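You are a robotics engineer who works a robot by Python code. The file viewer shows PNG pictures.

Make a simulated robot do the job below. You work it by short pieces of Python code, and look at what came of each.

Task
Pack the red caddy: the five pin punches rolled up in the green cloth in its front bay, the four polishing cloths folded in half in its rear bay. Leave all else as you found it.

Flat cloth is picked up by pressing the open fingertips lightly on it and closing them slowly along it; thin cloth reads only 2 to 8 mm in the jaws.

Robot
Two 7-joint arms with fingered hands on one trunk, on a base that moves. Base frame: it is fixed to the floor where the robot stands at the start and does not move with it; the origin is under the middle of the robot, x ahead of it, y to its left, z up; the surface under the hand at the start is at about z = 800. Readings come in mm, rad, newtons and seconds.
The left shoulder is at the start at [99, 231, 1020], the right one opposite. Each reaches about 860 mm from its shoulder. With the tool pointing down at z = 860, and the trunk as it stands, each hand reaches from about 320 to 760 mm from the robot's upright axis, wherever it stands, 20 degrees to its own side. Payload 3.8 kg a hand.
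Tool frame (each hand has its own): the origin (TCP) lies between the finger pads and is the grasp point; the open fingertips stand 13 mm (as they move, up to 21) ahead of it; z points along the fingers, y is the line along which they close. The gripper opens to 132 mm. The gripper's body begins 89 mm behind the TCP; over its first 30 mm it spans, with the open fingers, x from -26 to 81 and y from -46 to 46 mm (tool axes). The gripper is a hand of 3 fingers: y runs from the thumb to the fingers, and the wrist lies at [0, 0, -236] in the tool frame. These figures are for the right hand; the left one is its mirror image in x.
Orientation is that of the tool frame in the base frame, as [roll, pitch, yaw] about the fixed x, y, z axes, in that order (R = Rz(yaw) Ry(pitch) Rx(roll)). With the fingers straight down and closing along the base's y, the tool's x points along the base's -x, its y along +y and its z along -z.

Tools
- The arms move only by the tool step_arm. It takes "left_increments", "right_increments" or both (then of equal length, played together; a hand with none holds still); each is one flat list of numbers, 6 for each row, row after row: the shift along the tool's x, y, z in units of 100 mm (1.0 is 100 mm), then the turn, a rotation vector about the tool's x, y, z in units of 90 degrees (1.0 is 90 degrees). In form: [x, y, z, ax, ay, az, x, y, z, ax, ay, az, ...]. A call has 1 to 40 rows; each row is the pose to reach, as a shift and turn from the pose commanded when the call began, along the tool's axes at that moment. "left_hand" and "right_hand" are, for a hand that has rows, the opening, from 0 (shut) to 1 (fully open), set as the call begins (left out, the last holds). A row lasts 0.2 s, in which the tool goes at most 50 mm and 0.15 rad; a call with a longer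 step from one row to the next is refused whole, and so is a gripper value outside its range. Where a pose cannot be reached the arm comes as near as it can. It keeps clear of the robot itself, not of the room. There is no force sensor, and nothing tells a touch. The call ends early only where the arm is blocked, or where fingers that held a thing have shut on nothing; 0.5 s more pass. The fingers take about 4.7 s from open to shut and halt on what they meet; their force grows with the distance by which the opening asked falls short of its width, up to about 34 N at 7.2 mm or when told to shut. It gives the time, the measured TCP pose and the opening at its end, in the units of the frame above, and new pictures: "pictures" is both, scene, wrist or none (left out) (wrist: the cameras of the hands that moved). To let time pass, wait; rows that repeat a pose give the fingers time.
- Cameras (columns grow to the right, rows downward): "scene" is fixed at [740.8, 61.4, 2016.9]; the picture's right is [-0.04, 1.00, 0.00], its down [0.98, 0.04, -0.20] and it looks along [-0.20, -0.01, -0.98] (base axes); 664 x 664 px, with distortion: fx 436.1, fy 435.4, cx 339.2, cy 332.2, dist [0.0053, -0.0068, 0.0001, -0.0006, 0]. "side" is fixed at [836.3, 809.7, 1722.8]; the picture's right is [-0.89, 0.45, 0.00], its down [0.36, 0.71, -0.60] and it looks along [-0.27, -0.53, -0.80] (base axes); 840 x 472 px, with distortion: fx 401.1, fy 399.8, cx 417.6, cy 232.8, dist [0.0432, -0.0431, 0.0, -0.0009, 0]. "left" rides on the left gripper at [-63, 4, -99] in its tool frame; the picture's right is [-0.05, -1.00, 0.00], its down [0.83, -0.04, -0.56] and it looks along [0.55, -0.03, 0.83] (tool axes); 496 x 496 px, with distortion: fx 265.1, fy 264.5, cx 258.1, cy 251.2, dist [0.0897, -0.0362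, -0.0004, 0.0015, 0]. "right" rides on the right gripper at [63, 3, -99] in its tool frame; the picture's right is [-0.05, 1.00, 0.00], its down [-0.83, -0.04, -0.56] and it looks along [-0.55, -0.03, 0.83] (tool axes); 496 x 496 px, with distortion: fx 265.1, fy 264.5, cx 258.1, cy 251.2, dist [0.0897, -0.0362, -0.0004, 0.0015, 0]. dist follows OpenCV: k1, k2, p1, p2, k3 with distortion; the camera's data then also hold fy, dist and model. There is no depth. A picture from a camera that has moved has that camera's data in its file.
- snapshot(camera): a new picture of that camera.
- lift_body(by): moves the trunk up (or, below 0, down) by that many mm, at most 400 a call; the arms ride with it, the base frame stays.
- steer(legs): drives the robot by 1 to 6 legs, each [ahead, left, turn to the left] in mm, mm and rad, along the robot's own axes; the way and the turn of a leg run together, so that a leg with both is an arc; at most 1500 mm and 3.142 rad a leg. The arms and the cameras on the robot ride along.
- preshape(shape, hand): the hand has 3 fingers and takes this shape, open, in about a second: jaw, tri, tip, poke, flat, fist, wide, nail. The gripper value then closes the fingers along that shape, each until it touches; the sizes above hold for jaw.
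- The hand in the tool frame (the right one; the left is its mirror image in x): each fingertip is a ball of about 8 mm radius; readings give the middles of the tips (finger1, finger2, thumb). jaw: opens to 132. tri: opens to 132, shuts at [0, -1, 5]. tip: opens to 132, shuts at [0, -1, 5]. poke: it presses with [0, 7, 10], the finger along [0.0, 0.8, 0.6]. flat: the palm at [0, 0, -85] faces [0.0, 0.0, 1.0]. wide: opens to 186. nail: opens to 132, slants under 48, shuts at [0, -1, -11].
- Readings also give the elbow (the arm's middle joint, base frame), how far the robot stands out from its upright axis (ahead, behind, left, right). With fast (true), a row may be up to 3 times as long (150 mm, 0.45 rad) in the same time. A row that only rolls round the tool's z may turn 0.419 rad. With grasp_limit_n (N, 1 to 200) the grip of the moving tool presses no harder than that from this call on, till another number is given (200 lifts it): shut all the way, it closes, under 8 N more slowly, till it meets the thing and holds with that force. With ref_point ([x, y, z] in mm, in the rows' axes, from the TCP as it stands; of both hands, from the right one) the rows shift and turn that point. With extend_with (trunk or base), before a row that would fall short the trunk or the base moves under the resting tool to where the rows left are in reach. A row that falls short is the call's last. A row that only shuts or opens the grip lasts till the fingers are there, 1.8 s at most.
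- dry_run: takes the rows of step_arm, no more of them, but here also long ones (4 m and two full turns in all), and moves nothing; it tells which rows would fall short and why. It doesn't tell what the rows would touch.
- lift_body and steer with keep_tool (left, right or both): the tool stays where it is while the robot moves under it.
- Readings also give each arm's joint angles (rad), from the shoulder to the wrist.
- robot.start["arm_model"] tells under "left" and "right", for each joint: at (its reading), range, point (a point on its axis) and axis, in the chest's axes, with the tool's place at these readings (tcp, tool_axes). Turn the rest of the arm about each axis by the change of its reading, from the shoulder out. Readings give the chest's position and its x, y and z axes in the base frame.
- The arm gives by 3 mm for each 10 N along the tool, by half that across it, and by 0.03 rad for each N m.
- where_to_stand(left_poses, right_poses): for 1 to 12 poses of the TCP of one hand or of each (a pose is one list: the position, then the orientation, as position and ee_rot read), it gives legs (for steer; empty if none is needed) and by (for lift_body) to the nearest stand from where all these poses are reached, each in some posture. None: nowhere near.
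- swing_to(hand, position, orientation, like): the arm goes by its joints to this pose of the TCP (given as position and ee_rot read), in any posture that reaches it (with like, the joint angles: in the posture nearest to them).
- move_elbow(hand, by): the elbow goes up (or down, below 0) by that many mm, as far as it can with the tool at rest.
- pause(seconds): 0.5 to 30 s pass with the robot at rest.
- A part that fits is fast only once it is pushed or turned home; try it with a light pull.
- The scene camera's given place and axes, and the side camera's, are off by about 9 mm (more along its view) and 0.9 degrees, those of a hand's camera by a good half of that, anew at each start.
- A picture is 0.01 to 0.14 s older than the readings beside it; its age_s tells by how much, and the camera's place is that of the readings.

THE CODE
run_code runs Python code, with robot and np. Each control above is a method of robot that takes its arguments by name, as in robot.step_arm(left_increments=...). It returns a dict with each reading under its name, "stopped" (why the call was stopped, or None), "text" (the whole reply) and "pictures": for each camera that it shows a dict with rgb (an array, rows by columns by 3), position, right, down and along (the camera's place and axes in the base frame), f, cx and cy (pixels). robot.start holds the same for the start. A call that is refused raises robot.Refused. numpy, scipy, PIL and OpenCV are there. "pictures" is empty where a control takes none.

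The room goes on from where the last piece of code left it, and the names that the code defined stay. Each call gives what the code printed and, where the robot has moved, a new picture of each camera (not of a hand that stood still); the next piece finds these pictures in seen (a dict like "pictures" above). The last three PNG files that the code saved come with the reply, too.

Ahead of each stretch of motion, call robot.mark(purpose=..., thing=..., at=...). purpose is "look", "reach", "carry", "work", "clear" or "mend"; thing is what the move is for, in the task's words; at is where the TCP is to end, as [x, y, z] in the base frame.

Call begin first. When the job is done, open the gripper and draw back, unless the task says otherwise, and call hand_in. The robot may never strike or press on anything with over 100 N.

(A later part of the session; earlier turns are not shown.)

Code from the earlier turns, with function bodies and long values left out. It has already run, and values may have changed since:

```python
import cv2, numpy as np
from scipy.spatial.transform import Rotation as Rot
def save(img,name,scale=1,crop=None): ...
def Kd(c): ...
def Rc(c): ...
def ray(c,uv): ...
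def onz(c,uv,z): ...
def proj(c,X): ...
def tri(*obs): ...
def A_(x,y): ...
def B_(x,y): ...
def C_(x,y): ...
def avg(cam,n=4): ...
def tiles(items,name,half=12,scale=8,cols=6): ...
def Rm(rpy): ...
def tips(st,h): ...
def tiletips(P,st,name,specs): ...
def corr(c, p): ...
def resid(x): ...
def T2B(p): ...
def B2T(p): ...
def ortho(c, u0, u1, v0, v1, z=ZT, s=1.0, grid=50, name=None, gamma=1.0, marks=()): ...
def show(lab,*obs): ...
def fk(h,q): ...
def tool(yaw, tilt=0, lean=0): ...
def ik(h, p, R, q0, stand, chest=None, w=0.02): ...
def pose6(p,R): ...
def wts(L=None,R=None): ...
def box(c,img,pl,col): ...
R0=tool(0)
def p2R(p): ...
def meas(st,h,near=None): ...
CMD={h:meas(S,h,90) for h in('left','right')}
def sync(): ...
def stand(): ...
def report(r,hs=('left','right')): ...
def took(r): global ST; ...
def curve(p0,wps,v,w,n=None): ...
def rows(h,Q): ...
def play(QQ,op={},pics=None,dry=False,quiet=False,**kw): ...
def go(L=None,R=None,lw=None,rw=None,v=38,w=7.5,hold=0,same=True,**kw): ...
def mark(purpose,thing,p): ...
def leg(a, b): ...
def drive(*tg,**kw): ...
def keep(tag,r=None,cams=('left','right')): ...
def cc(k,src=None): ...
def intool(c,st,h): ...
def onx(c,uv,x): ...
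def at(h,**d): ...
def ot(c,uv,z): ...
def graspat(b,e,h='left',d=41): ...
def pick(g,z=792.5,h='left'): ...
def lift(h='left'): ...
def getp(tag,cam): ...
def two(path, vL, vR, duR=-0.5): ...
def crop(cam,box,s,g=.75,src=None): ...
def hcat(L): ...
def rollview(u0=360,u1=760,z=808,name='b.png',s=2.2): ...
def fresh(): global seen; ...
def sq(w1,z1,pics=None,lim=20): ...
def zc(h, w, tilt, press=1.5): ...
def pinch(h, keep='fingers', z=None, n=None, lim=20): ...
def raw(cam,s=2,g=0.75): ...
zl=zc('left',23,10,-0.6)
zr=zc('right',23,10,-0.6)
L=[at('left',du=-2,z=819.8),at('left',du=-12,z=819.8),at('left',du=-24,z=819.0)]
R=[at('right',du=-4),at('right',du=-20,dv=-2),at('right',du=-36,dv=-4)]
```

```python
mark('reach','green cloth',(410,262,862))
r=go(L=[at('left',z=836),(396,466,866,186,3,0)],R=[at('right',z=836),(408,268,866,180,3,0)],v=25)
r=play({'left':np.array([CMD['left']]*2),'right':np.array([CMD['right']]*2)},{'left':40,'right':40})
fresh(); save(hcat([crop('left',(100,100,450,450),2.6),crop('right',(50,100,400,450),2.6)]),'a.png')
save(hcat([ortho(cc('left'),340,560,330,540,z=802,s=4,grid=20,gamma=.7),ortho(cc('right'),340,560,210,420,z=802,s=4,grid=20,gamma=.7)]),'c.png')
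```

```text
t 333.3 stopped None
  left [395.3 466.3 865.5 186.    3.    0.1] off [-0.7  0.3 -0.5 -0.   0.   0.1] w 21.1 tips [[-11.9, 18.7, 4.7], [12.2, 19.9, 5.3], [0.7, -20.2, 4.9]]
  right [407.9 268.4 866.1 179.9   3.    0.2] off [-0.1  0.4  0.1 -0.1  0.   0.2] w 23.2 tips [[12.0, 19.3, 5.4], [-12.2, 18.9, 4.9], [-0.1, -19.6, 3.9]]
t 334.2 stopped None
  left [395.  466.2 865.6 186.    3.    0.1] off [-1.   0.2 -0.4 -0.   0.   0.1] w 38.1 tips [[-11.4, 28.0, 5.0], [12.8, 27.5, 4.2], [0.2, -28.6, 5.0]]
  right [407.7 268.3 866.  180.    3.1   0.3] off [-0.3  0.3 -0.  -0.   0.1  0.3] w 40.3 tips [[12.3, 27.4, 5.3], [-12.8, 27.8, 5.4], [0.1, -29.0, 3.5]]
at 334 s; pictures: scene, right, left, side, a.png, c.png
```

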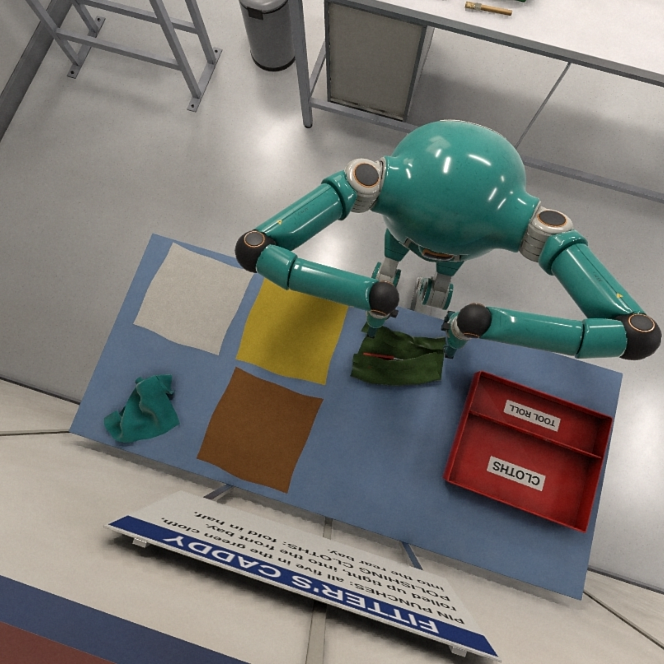

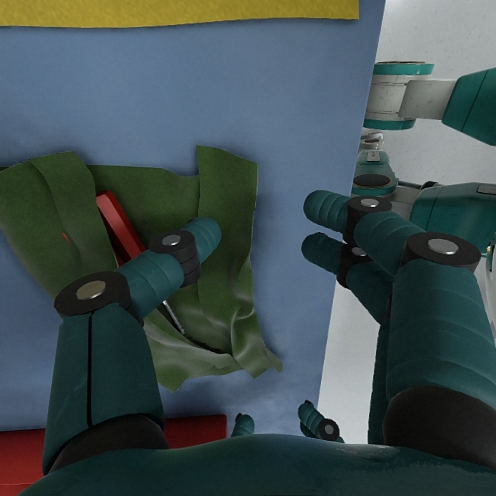

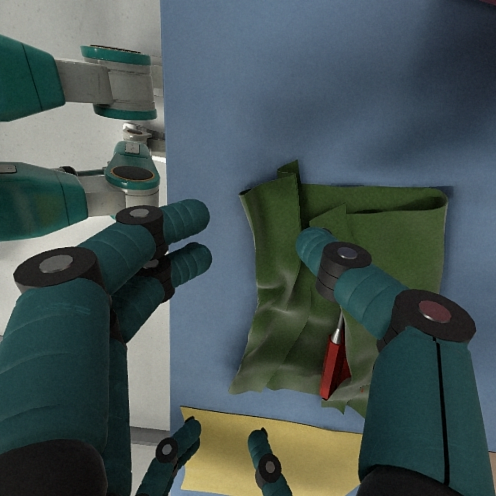

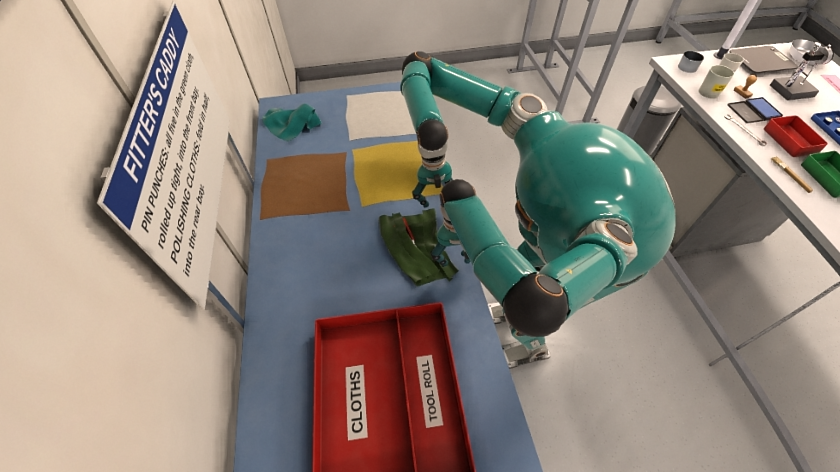

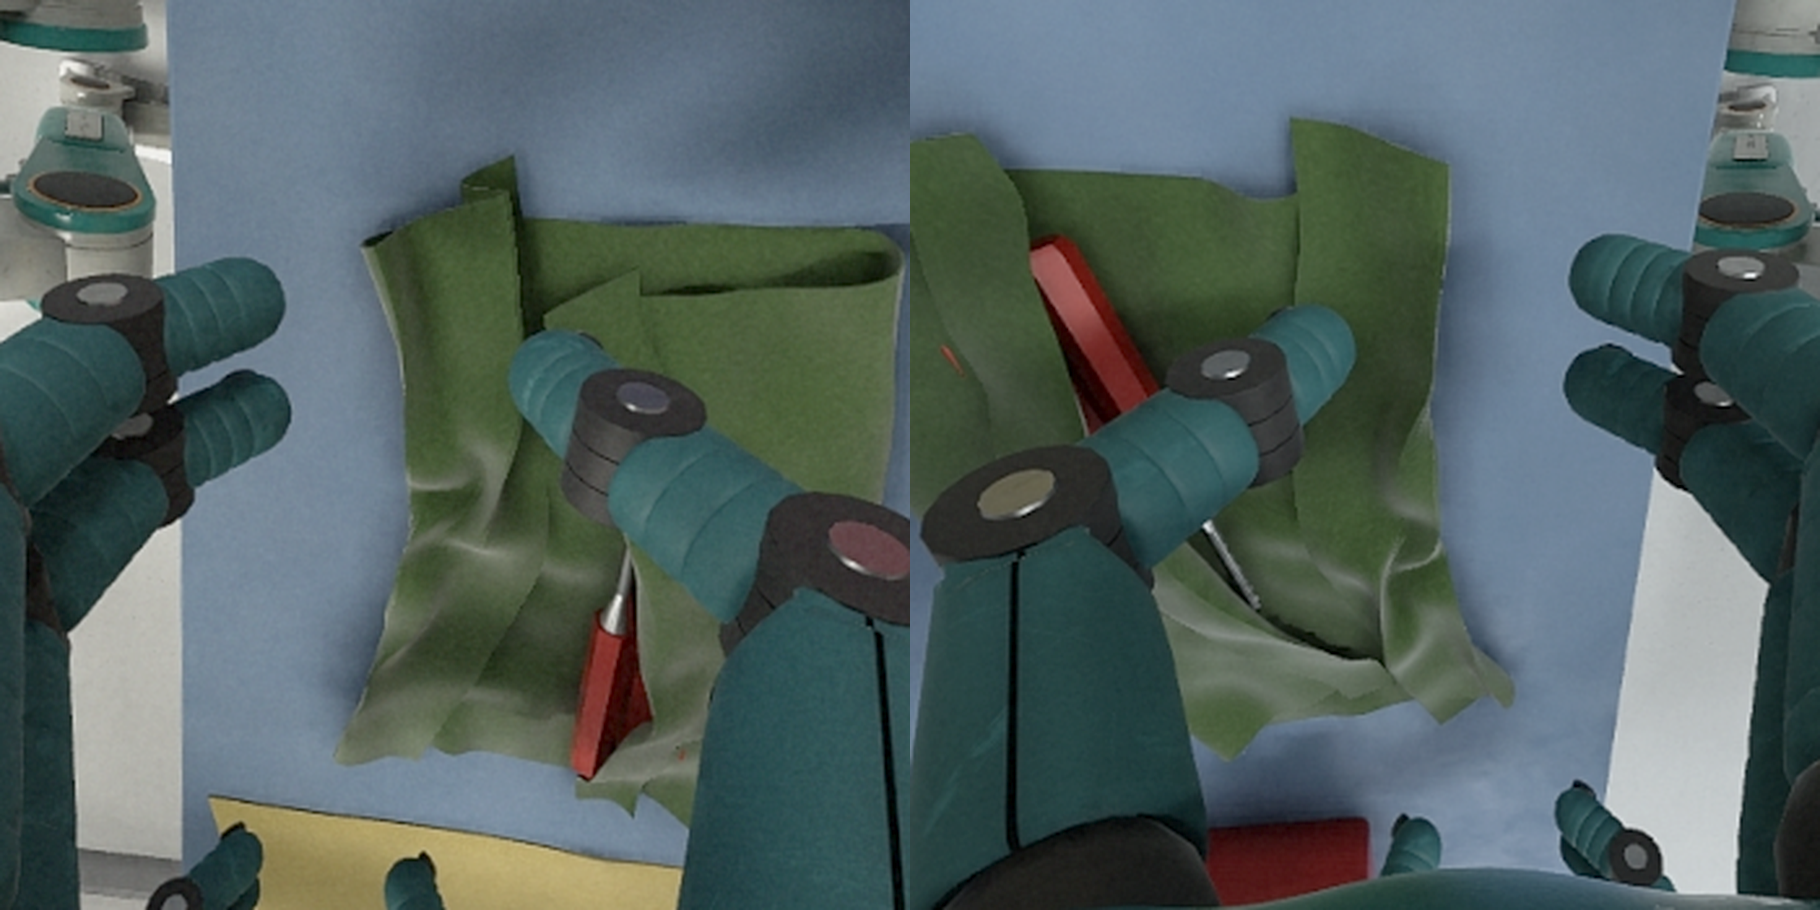

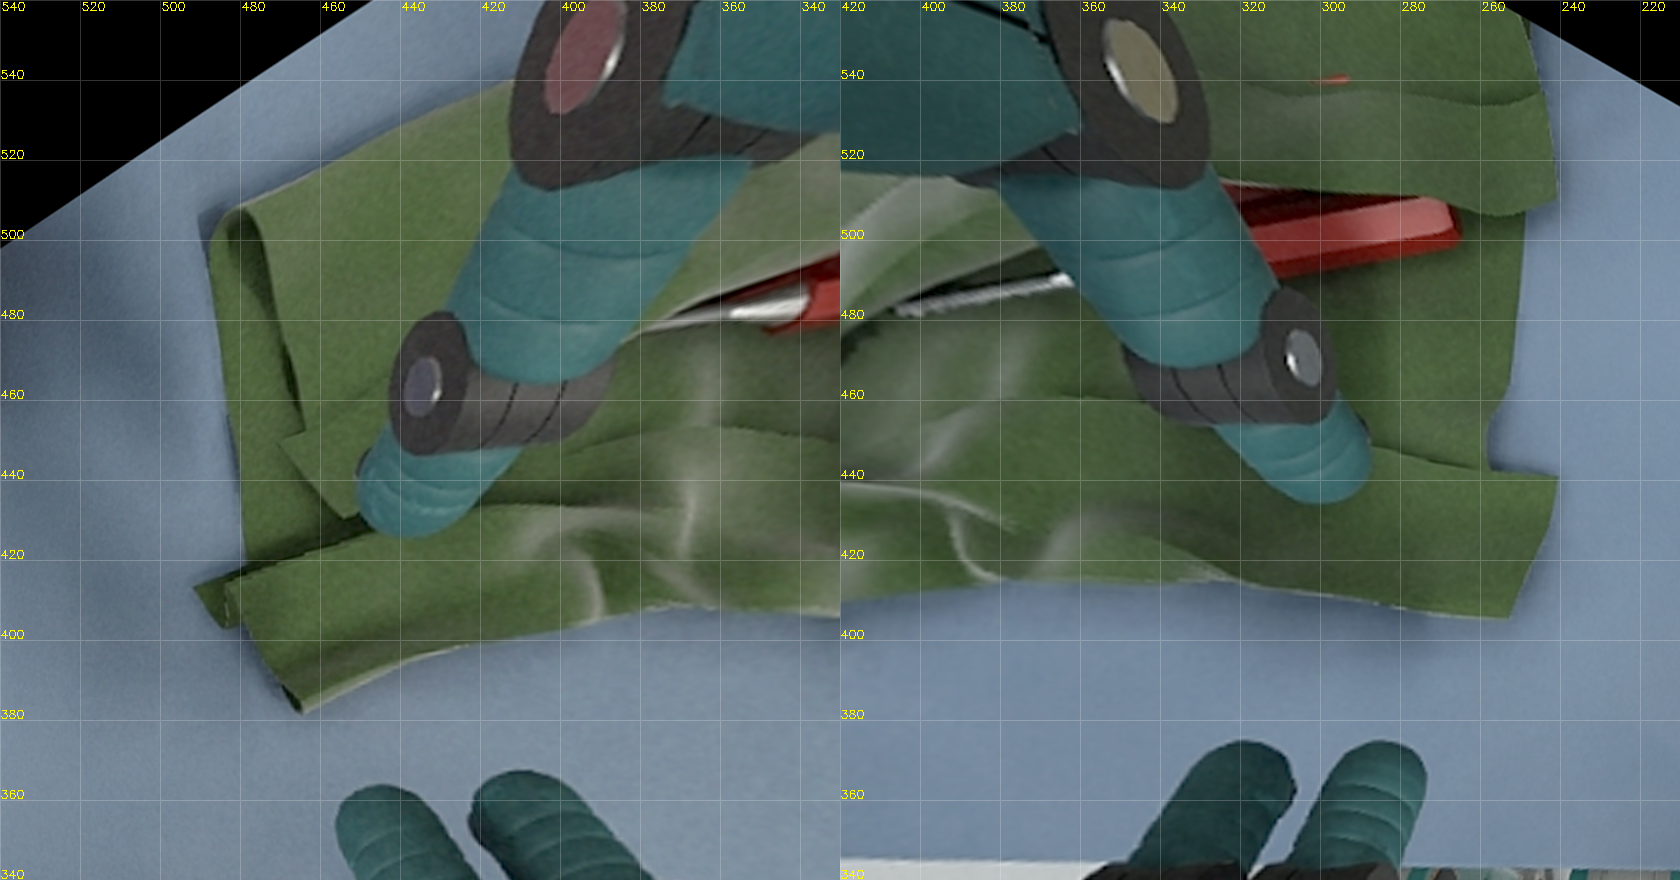

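```python
def RR(yaw,tilt=0,lean=0): return Rot.from_euler('zxy',[yaw,lean,tilt],degrees=True).as_matrix()@R0
def tipat(p,yaw,tilt,lean,tip):
    # TCP pose that puts the given fingertip's lowest point at p
    return np.r_[np.array(p,float)+[0,0,8]-RR(yaw,tilt,lean)@np.array(tip,float),yaw,tilt,lean]
TL=[0.2,-28.6,4.5]; TR=[0.1,-29,3.7]
pl=tipat((446,384,801.5),184,10,-10,TL); pr=tipat((438,261,803.8),180,10,10,TR); print(pl.round(1),pr.round(1))
up=np.array([0,0,16,0,0,0]); fw=np.array([-1,0,0,0,0,0])
go(L=[pl+up,pl,pl+94*fw],R=[pr+up,pr,pr+72*fw],dry=True)
```

```text
[418.7 383.  819.1 184.   10.  -10. ] [410.1 260.5 820.4 180.   10.   10. ]
8 rows: every row is in reach
left fingertips at the last pose, as now bent (base frame): [[389.0, 298.0, 817.0], [385.0, 275.0, 821.0], [442.0, 275.0, 809.0]]
right fingertips at the last pose, as now bent (base frame): [[365.0, 157.0, 818.0], [372.0, 179.0, 823.0], [423.0, 153.0, 812.0]]
at 334 s; pictures: scene, side
```

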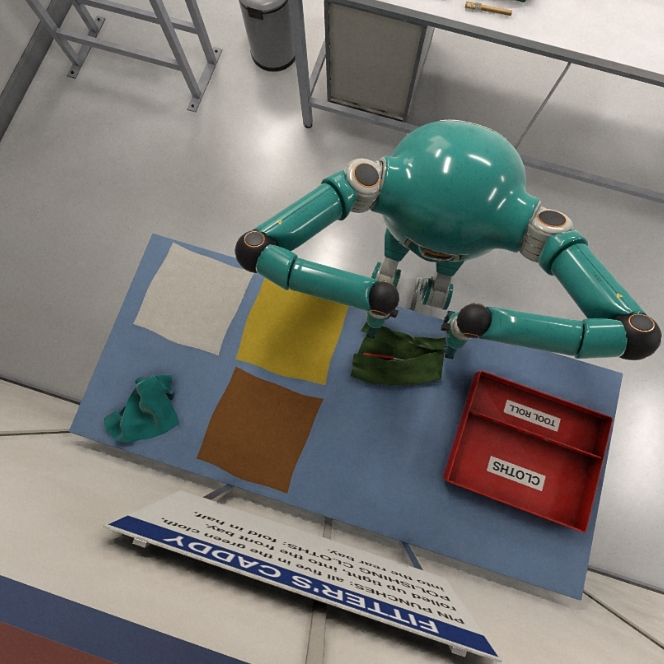

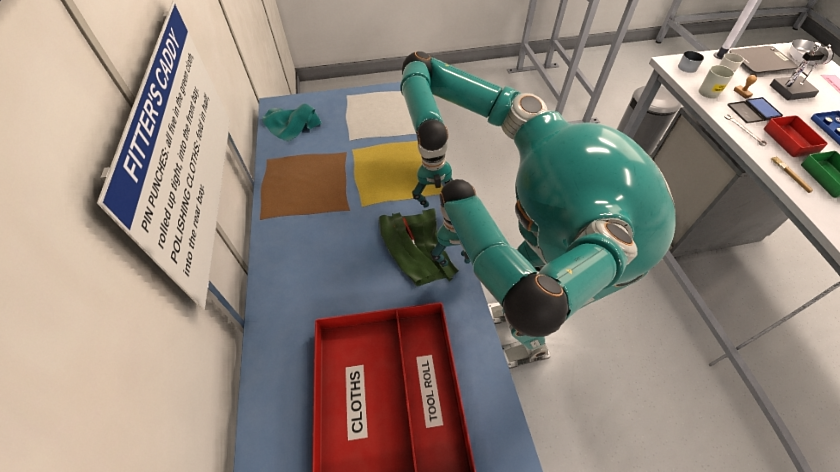

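```python
mark('mend','green cloth',pr[:3])
r=go(L=[pl+up,pl],R=[pr+up,pr],v=25)
fresh(); save(hcat([crop('left',(100,100,450,450),2.6),crop('right',(50,100,400,450),2.6)]),'a.png')
```

```text
t 336.1 stopped None
  left [417.9 382.9 819.7 184.1   9.7  -9.9] off [-0.8 -0.1  0.6  0.1 -0.3  0.1] w 38.4 tips [[-11.4, 28.0, 5.0], [12.8, 27.5, 4.2], [-0.3, -29.4, 3.2]]
  right [410.  260.3 820.6 179.8   9.9  10.1] off [-0.1 -0.1  0.2 -0.2 -0.1  0.1] w 40.6 tips [[12.3, 27.4, 5.3], [-12.8, 27.8, 5.4], [0.1, -29.0, 3.5]]
at 336 s; pictures: scene, right, left, side, a.png
```

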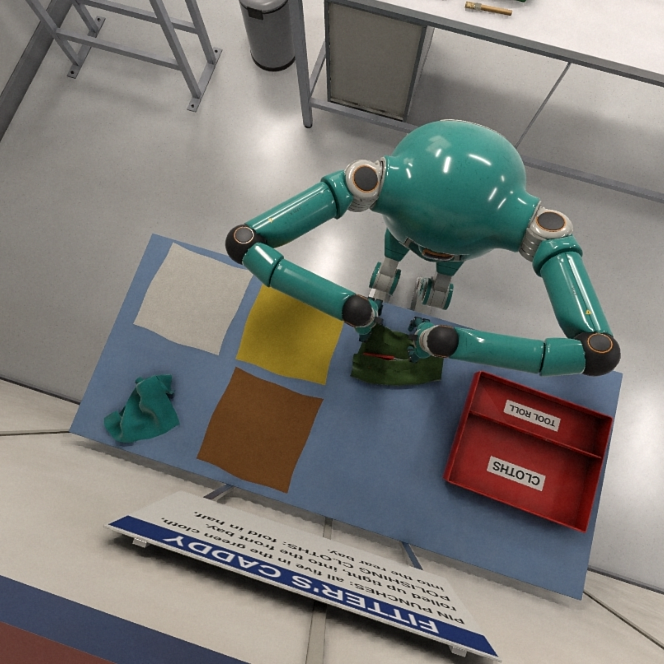

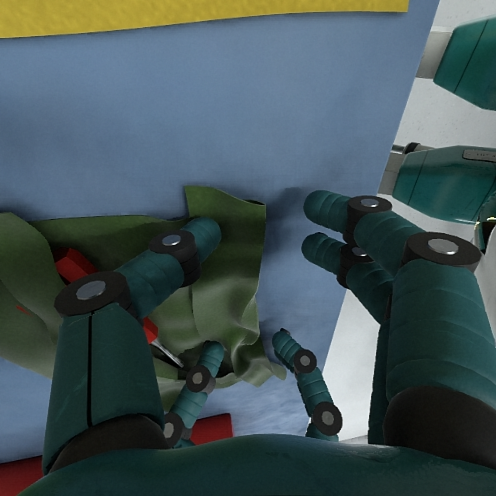

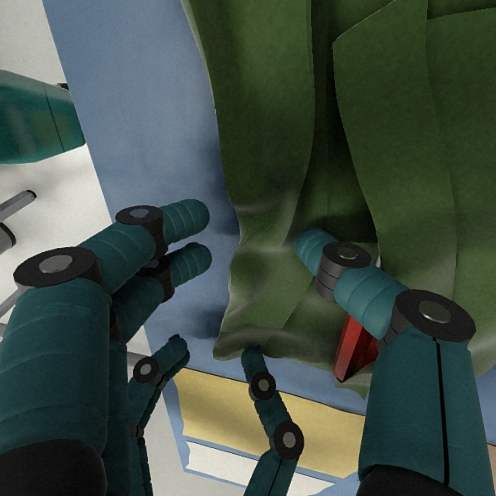

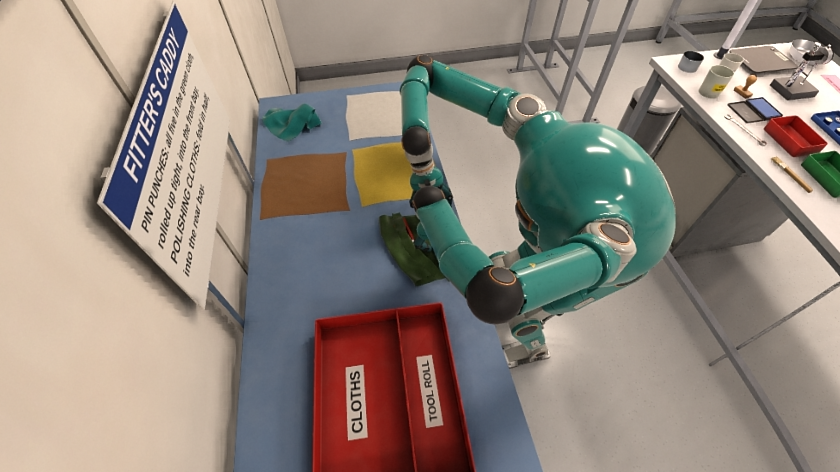

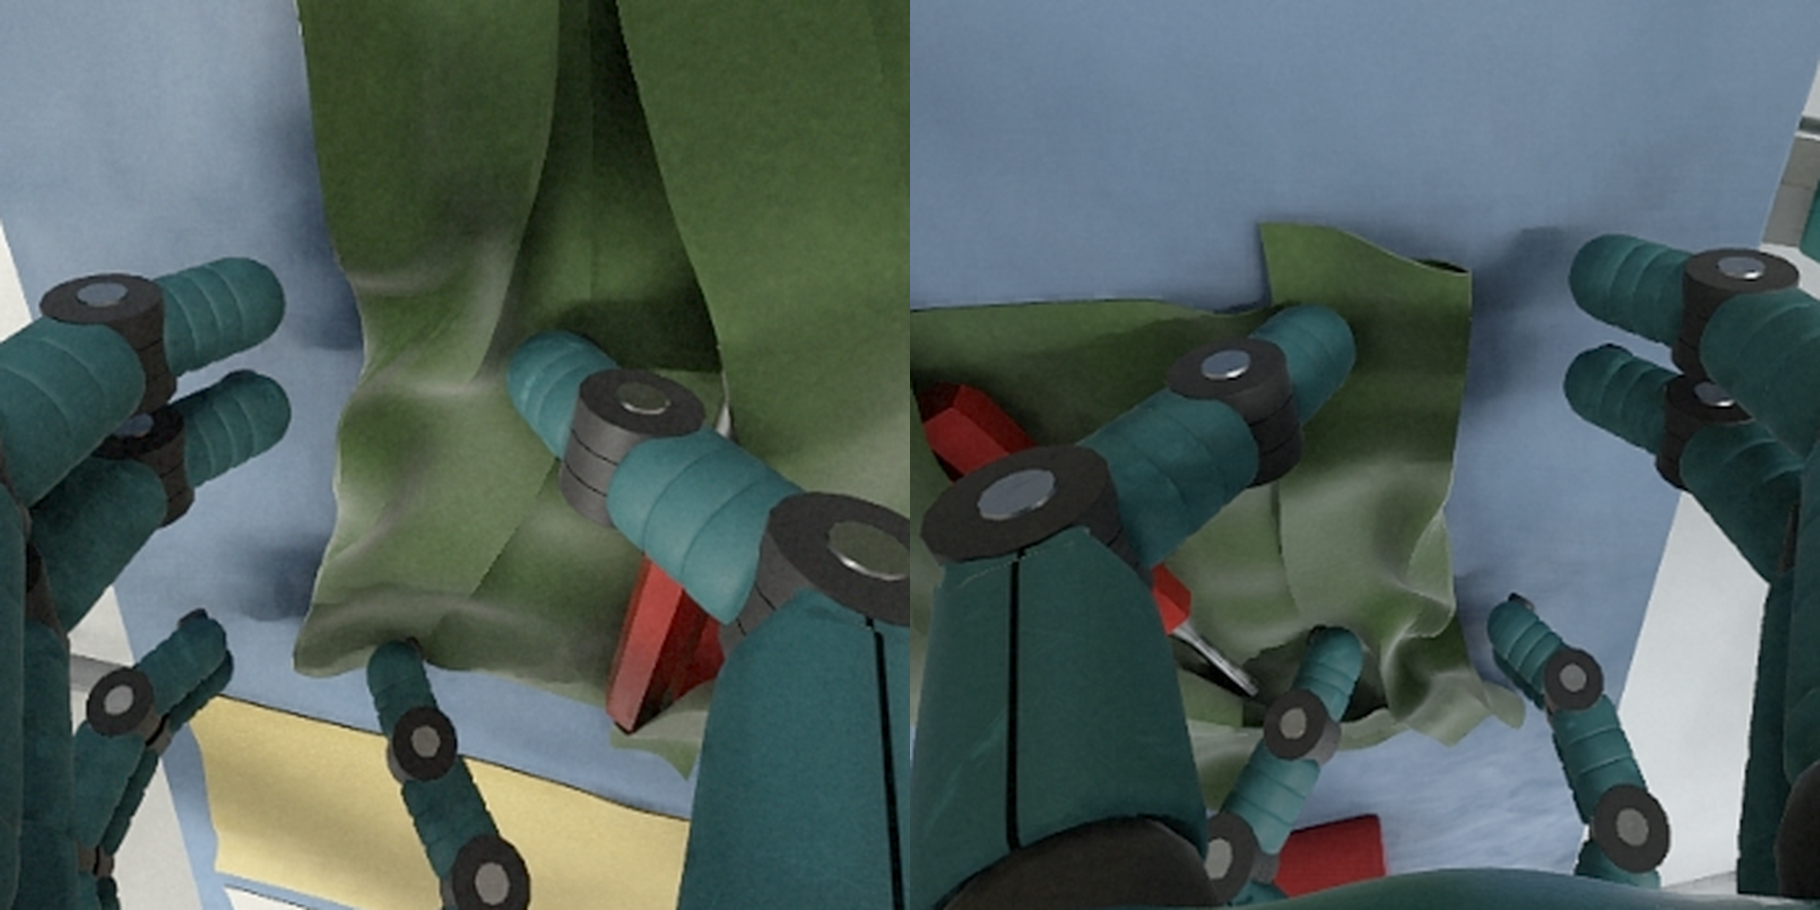

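```python
mark('mend','green cloth',pr[:3]+[-45,0,0])
r=go(L=[at('left',du=-52,dv=4,dz=0.4)],R=[at('right',du=-44,dv=0,dz=-0.2)],v=16)
fresh(); save(hcat([crop('left',(100,0,500,450),2),crop('right',(50,100,450,450),2.57)]),'a.png'); rollview(330,620)
```

```text
t 337.8 stopped None
  left [366.3 387.  819.7 184.    9.9  -9.9] off [-0.4 -0.1  0.2  0.  -0.1  0.1] w 41.2 tips [[-11.4, 28.0, 5.0], [12.8, 27.5, 4.2], [0.0, -30.3, 4.7]]
  right [366.6 260.7 820.1 179.8   9.8  10.2] off [ 0.5  0.3 -0.1 -0.2 -0.2  0.2] w 40.6 tips [[12.3, 27.4, 5.3], [-12.8, 27.8, 5.4], [0.1, -29.0, 3.5]]
at 338 s; pictures: scene, right, left, side, a.png, b.png
```

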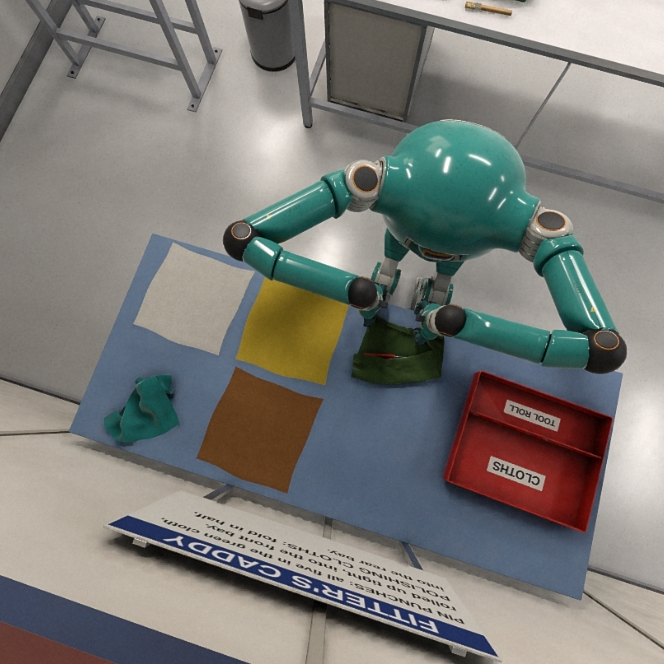

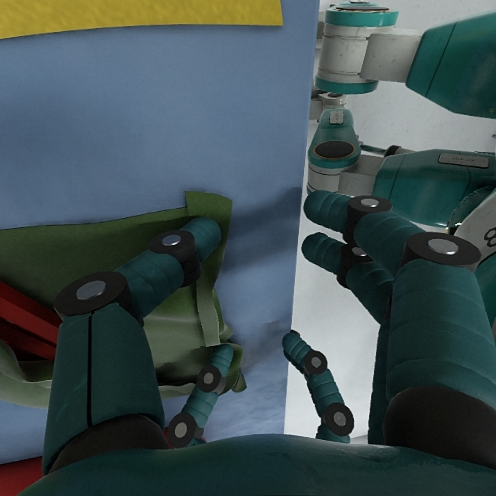

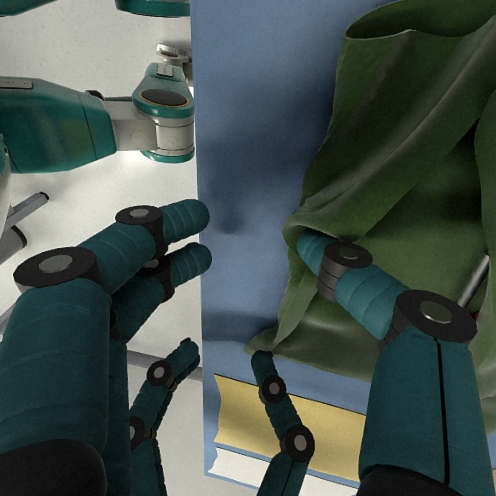

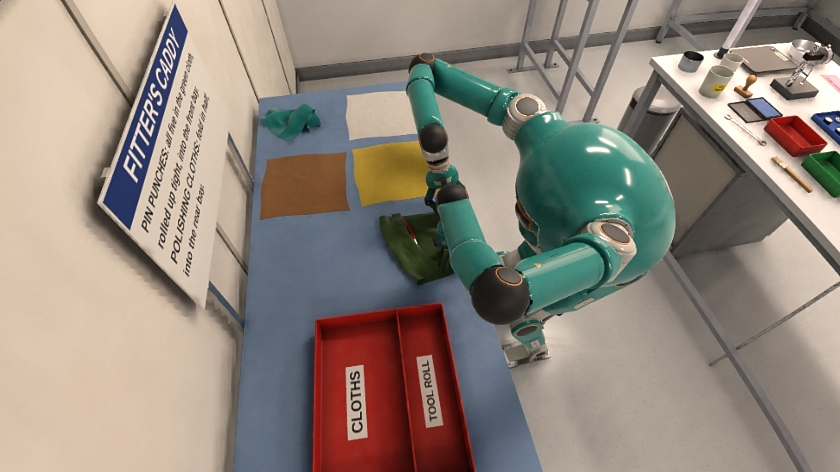

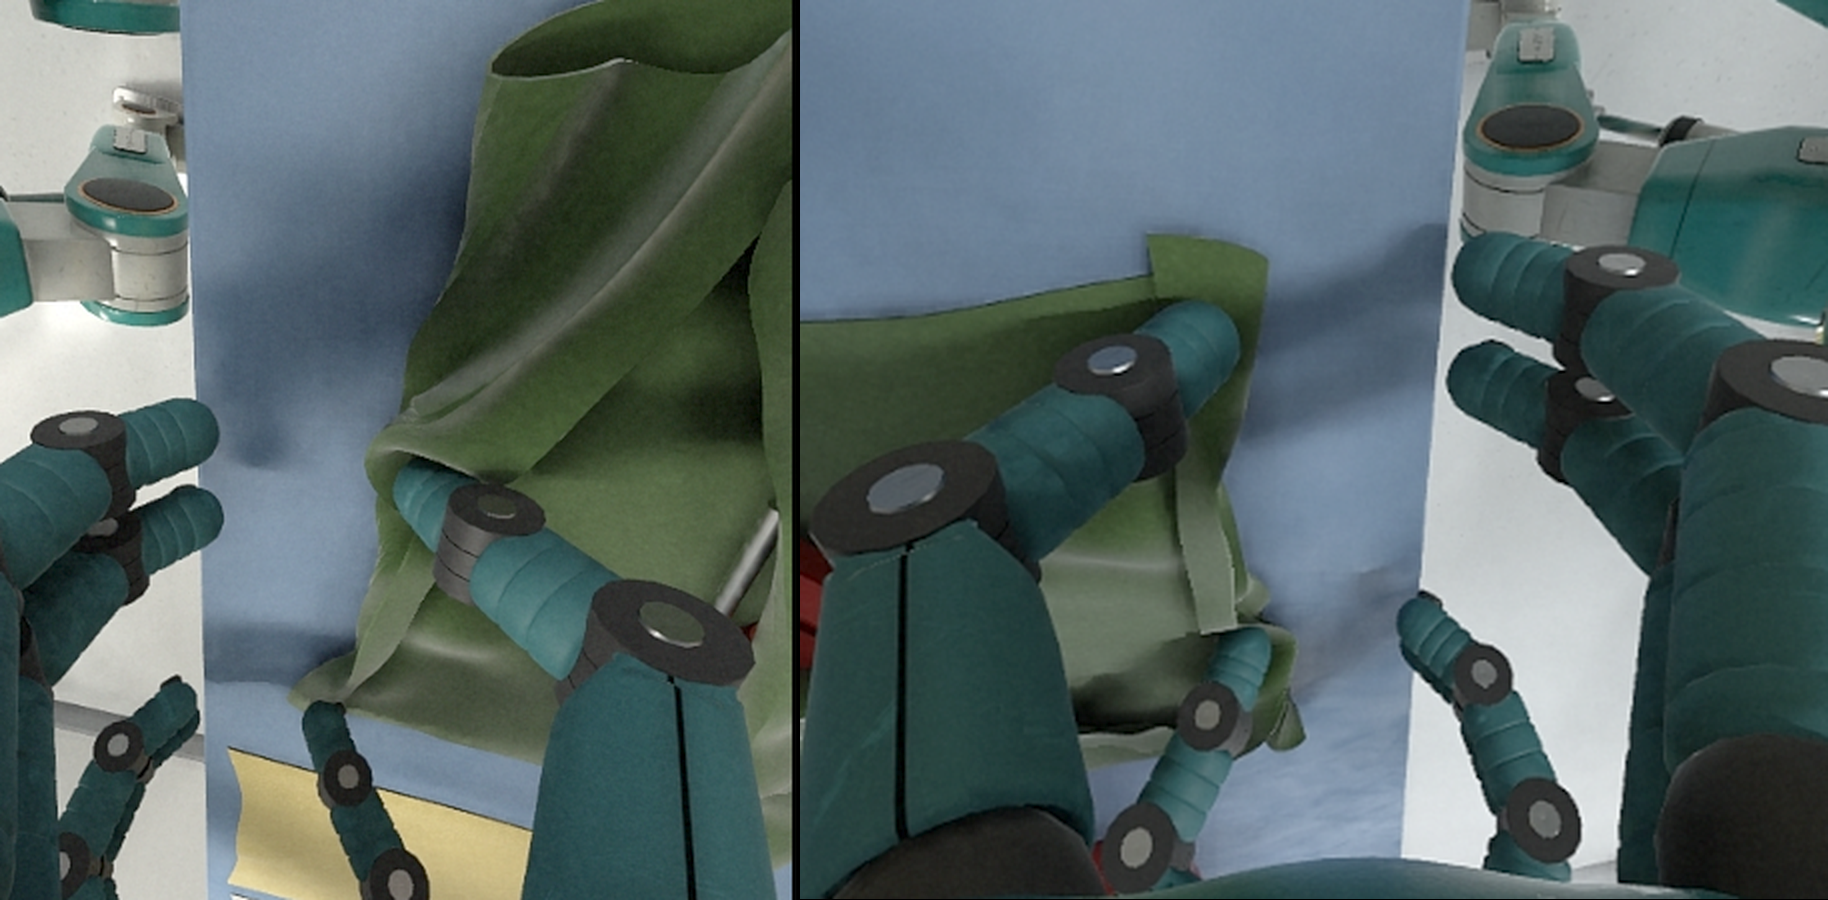

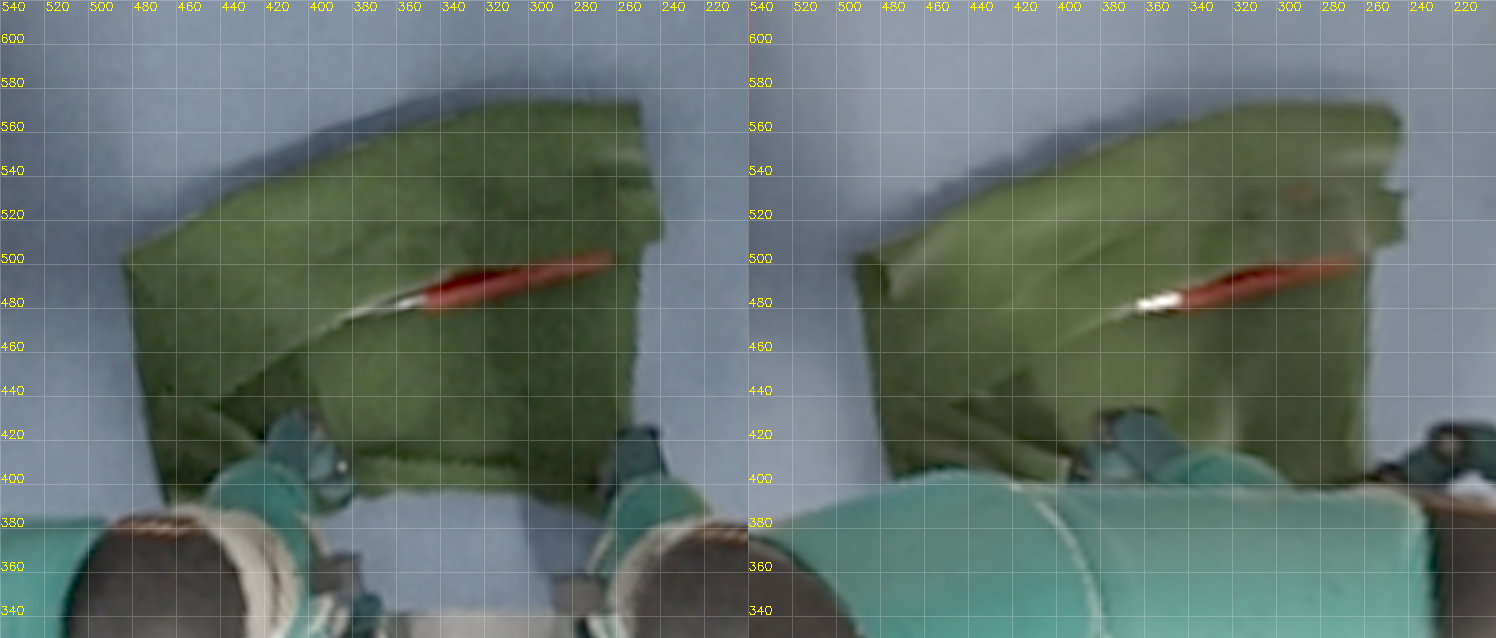

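```python
mark('mend','green cloth',(339,260,820))
L=[at('left',du=-4,dz=0.6),at('left',du=-30,dv=4,dz=0.6),at('left',du=-33,dv=6,dz=14),(385,415,862,184,3,-4)]
R=[at('right',du=-4),at('right',du=-28,dv=-1,dz=-0.4),at('right',du=-31,dv=-1,dz=14),(395,272,864,180,3,4)]
go(L=L,R=R,v=18,dry=True)
r=go(L=L,R=R,v=18)
fresh()
save(hcat([ortho(cc('left'),330,550,300,510,z=802,s=4,grid=20,gamma=.7),ortho(cc('right'),330,550,210,420,z=802,s=4,grid=20,gamma=.7)]),'c.png'); rollview(330,620)
```

```text
9 rows: every row is in reach
left fingertips at the last pose, as now bent (base frame): [[456.0, 313.0, 858.0], [452.0, 290.0, 859.0], [511.0, 290.0, 855.0]]
right fingertips at the last pose, as now bent (base frame): [[423.0, 152.0, 860.0], [430.0, 175.0, 861.0], [482.0, 148.0, 859.0]]
t 340.3 stopped None
  left [384.4 415.8 861.5 184.    3.1  -4.1] off [-0.6  0.8 -0.5  0.   0.1 -0.1] w 40.0 tips [[-11.4, 28.0, 5.0], [12.8, 27.5, 4.2], [-0.9, -28.3, 3.2]]
  right [395.2 271.9 864.5 180.    2.9   3.8] off [ 0.2 -0.1  0.5 -0.  -0.1 -0.2] w 40.9 tips [[12.3, 27.4, 5.3], [-12.8, 27.8, 5.4], [0.1, -29.0, 3.5]]
at 340 s; pictures: scene, right, left, side, c.png, b.png
```

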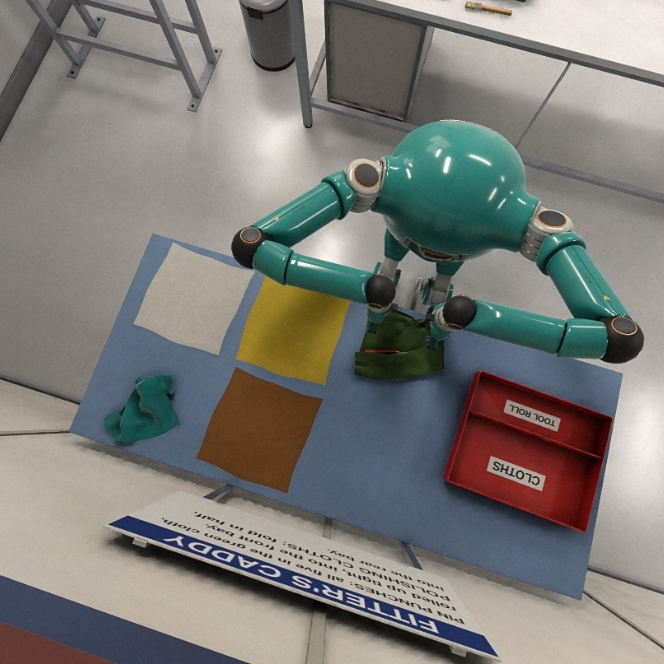

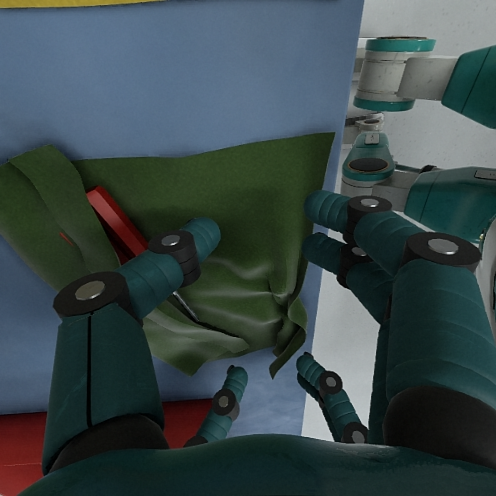

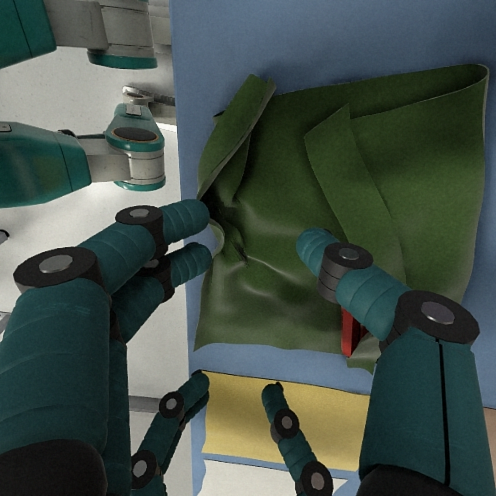

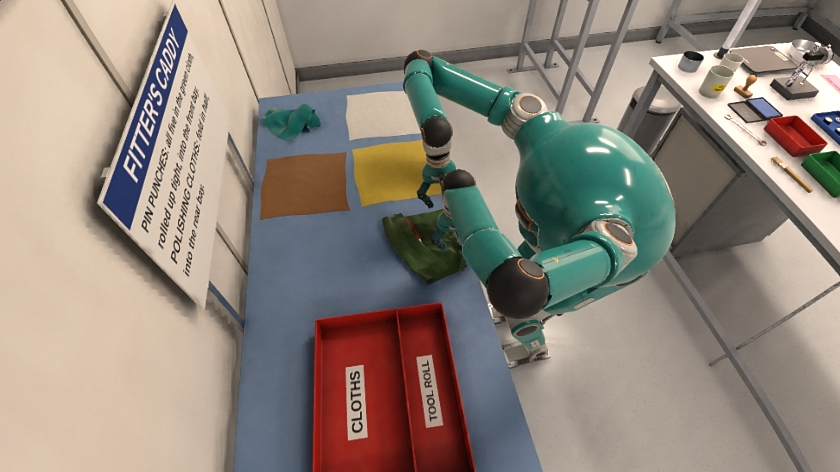

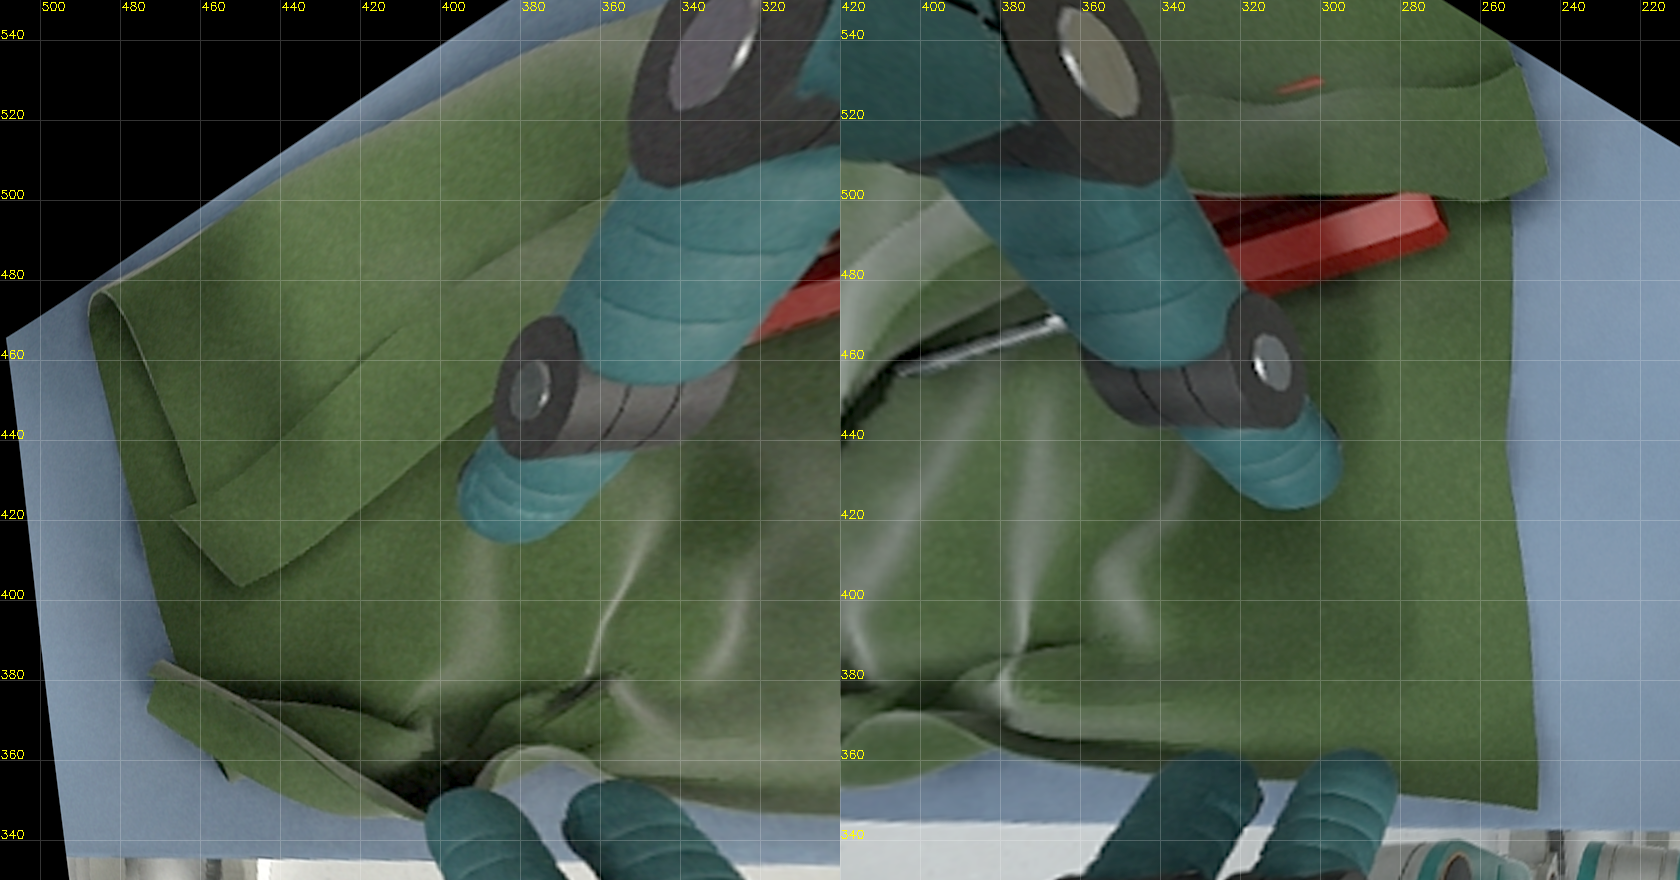

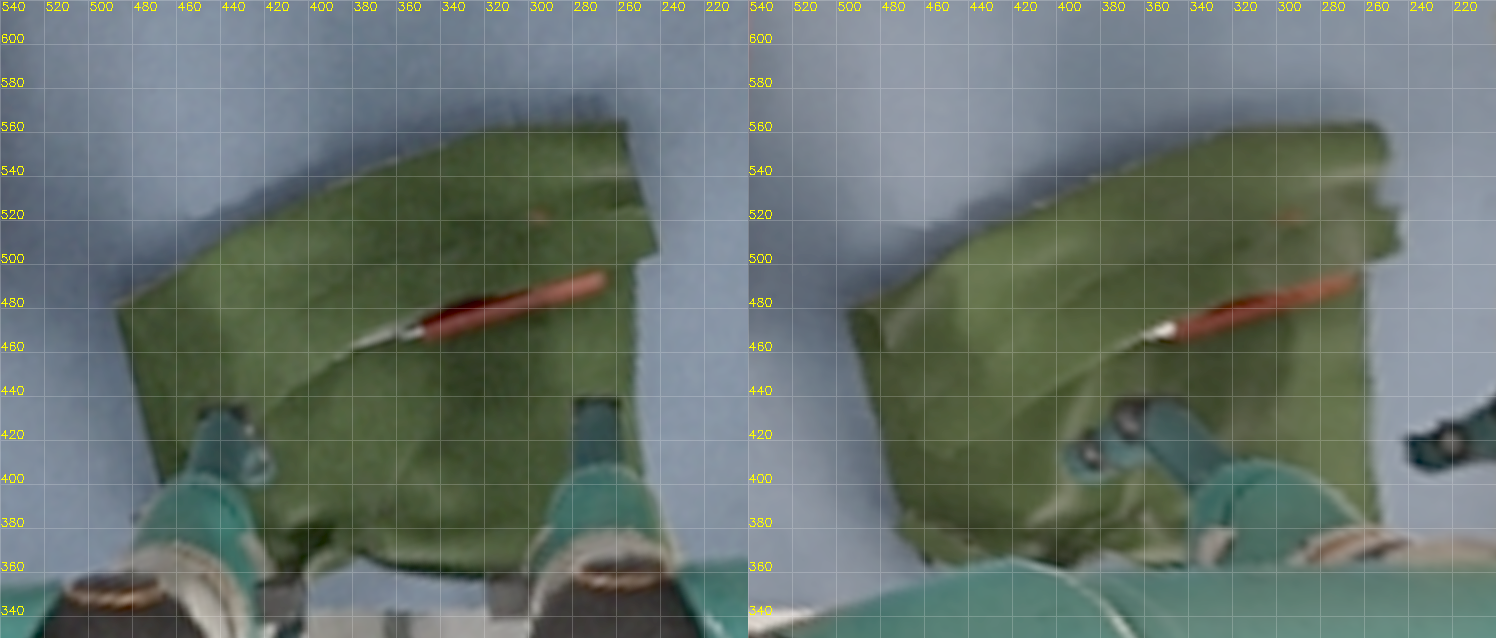

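```python
PL=(376,424,811.0,188,0,0); PR=(384,276,813.0,182,0,0)
u=np.array([0,0,14,0,0,0])
r=go(L=[PL+u,PL],R=[PR+u,PR],dry=True)
mark('reach','green cloth',PR[:3])
r=go(L=[PL+u,PL],R=[PR+u,PR],lw=35,rw=35,v=22)
fresh(); save(hcat([crop('left',(100,50,450,400),2.6),crop('right',(50,100,400,450),2.6)]),'a.png')
```

```text
4 rows: every row is in reach
left fingertips at the last pose, as now bent (base frame): [[449.0, 323.0, 806.0], [446.0, 299.0, 806.0], [504.0, 303.0, 807.0]]
right fingertips at the last pose, as now bent (base frame): [[414.0, 157.0, 808.0], [420.0, 180.0, 808.0], [473.0, 155.0, 809.0]]
t 341.6 stopped None
  left [374.4 423.9 813.4 187.8   0.2   0.1] off [-1.6 -0.1  2.4 -0.2  0.2  0.1] w 34.4 tips [[-12.1, 24.4, 4.7], [11.9, 24.9, 5.2], [-0.6, -25.6, 3.5]]
  right [383.7 275.9 814.3 181.9   0.    0.1] off [-0.3 -0.1  1.3 -0.1  0.   0.1] w 34.4 tips [[11.7, 24.8, 4.6], [-11.4, 25.2, 4.9], [-0.1, -26.6, 4.2]]
at 342 s; pictures: scene, right, left, side, a.png
```

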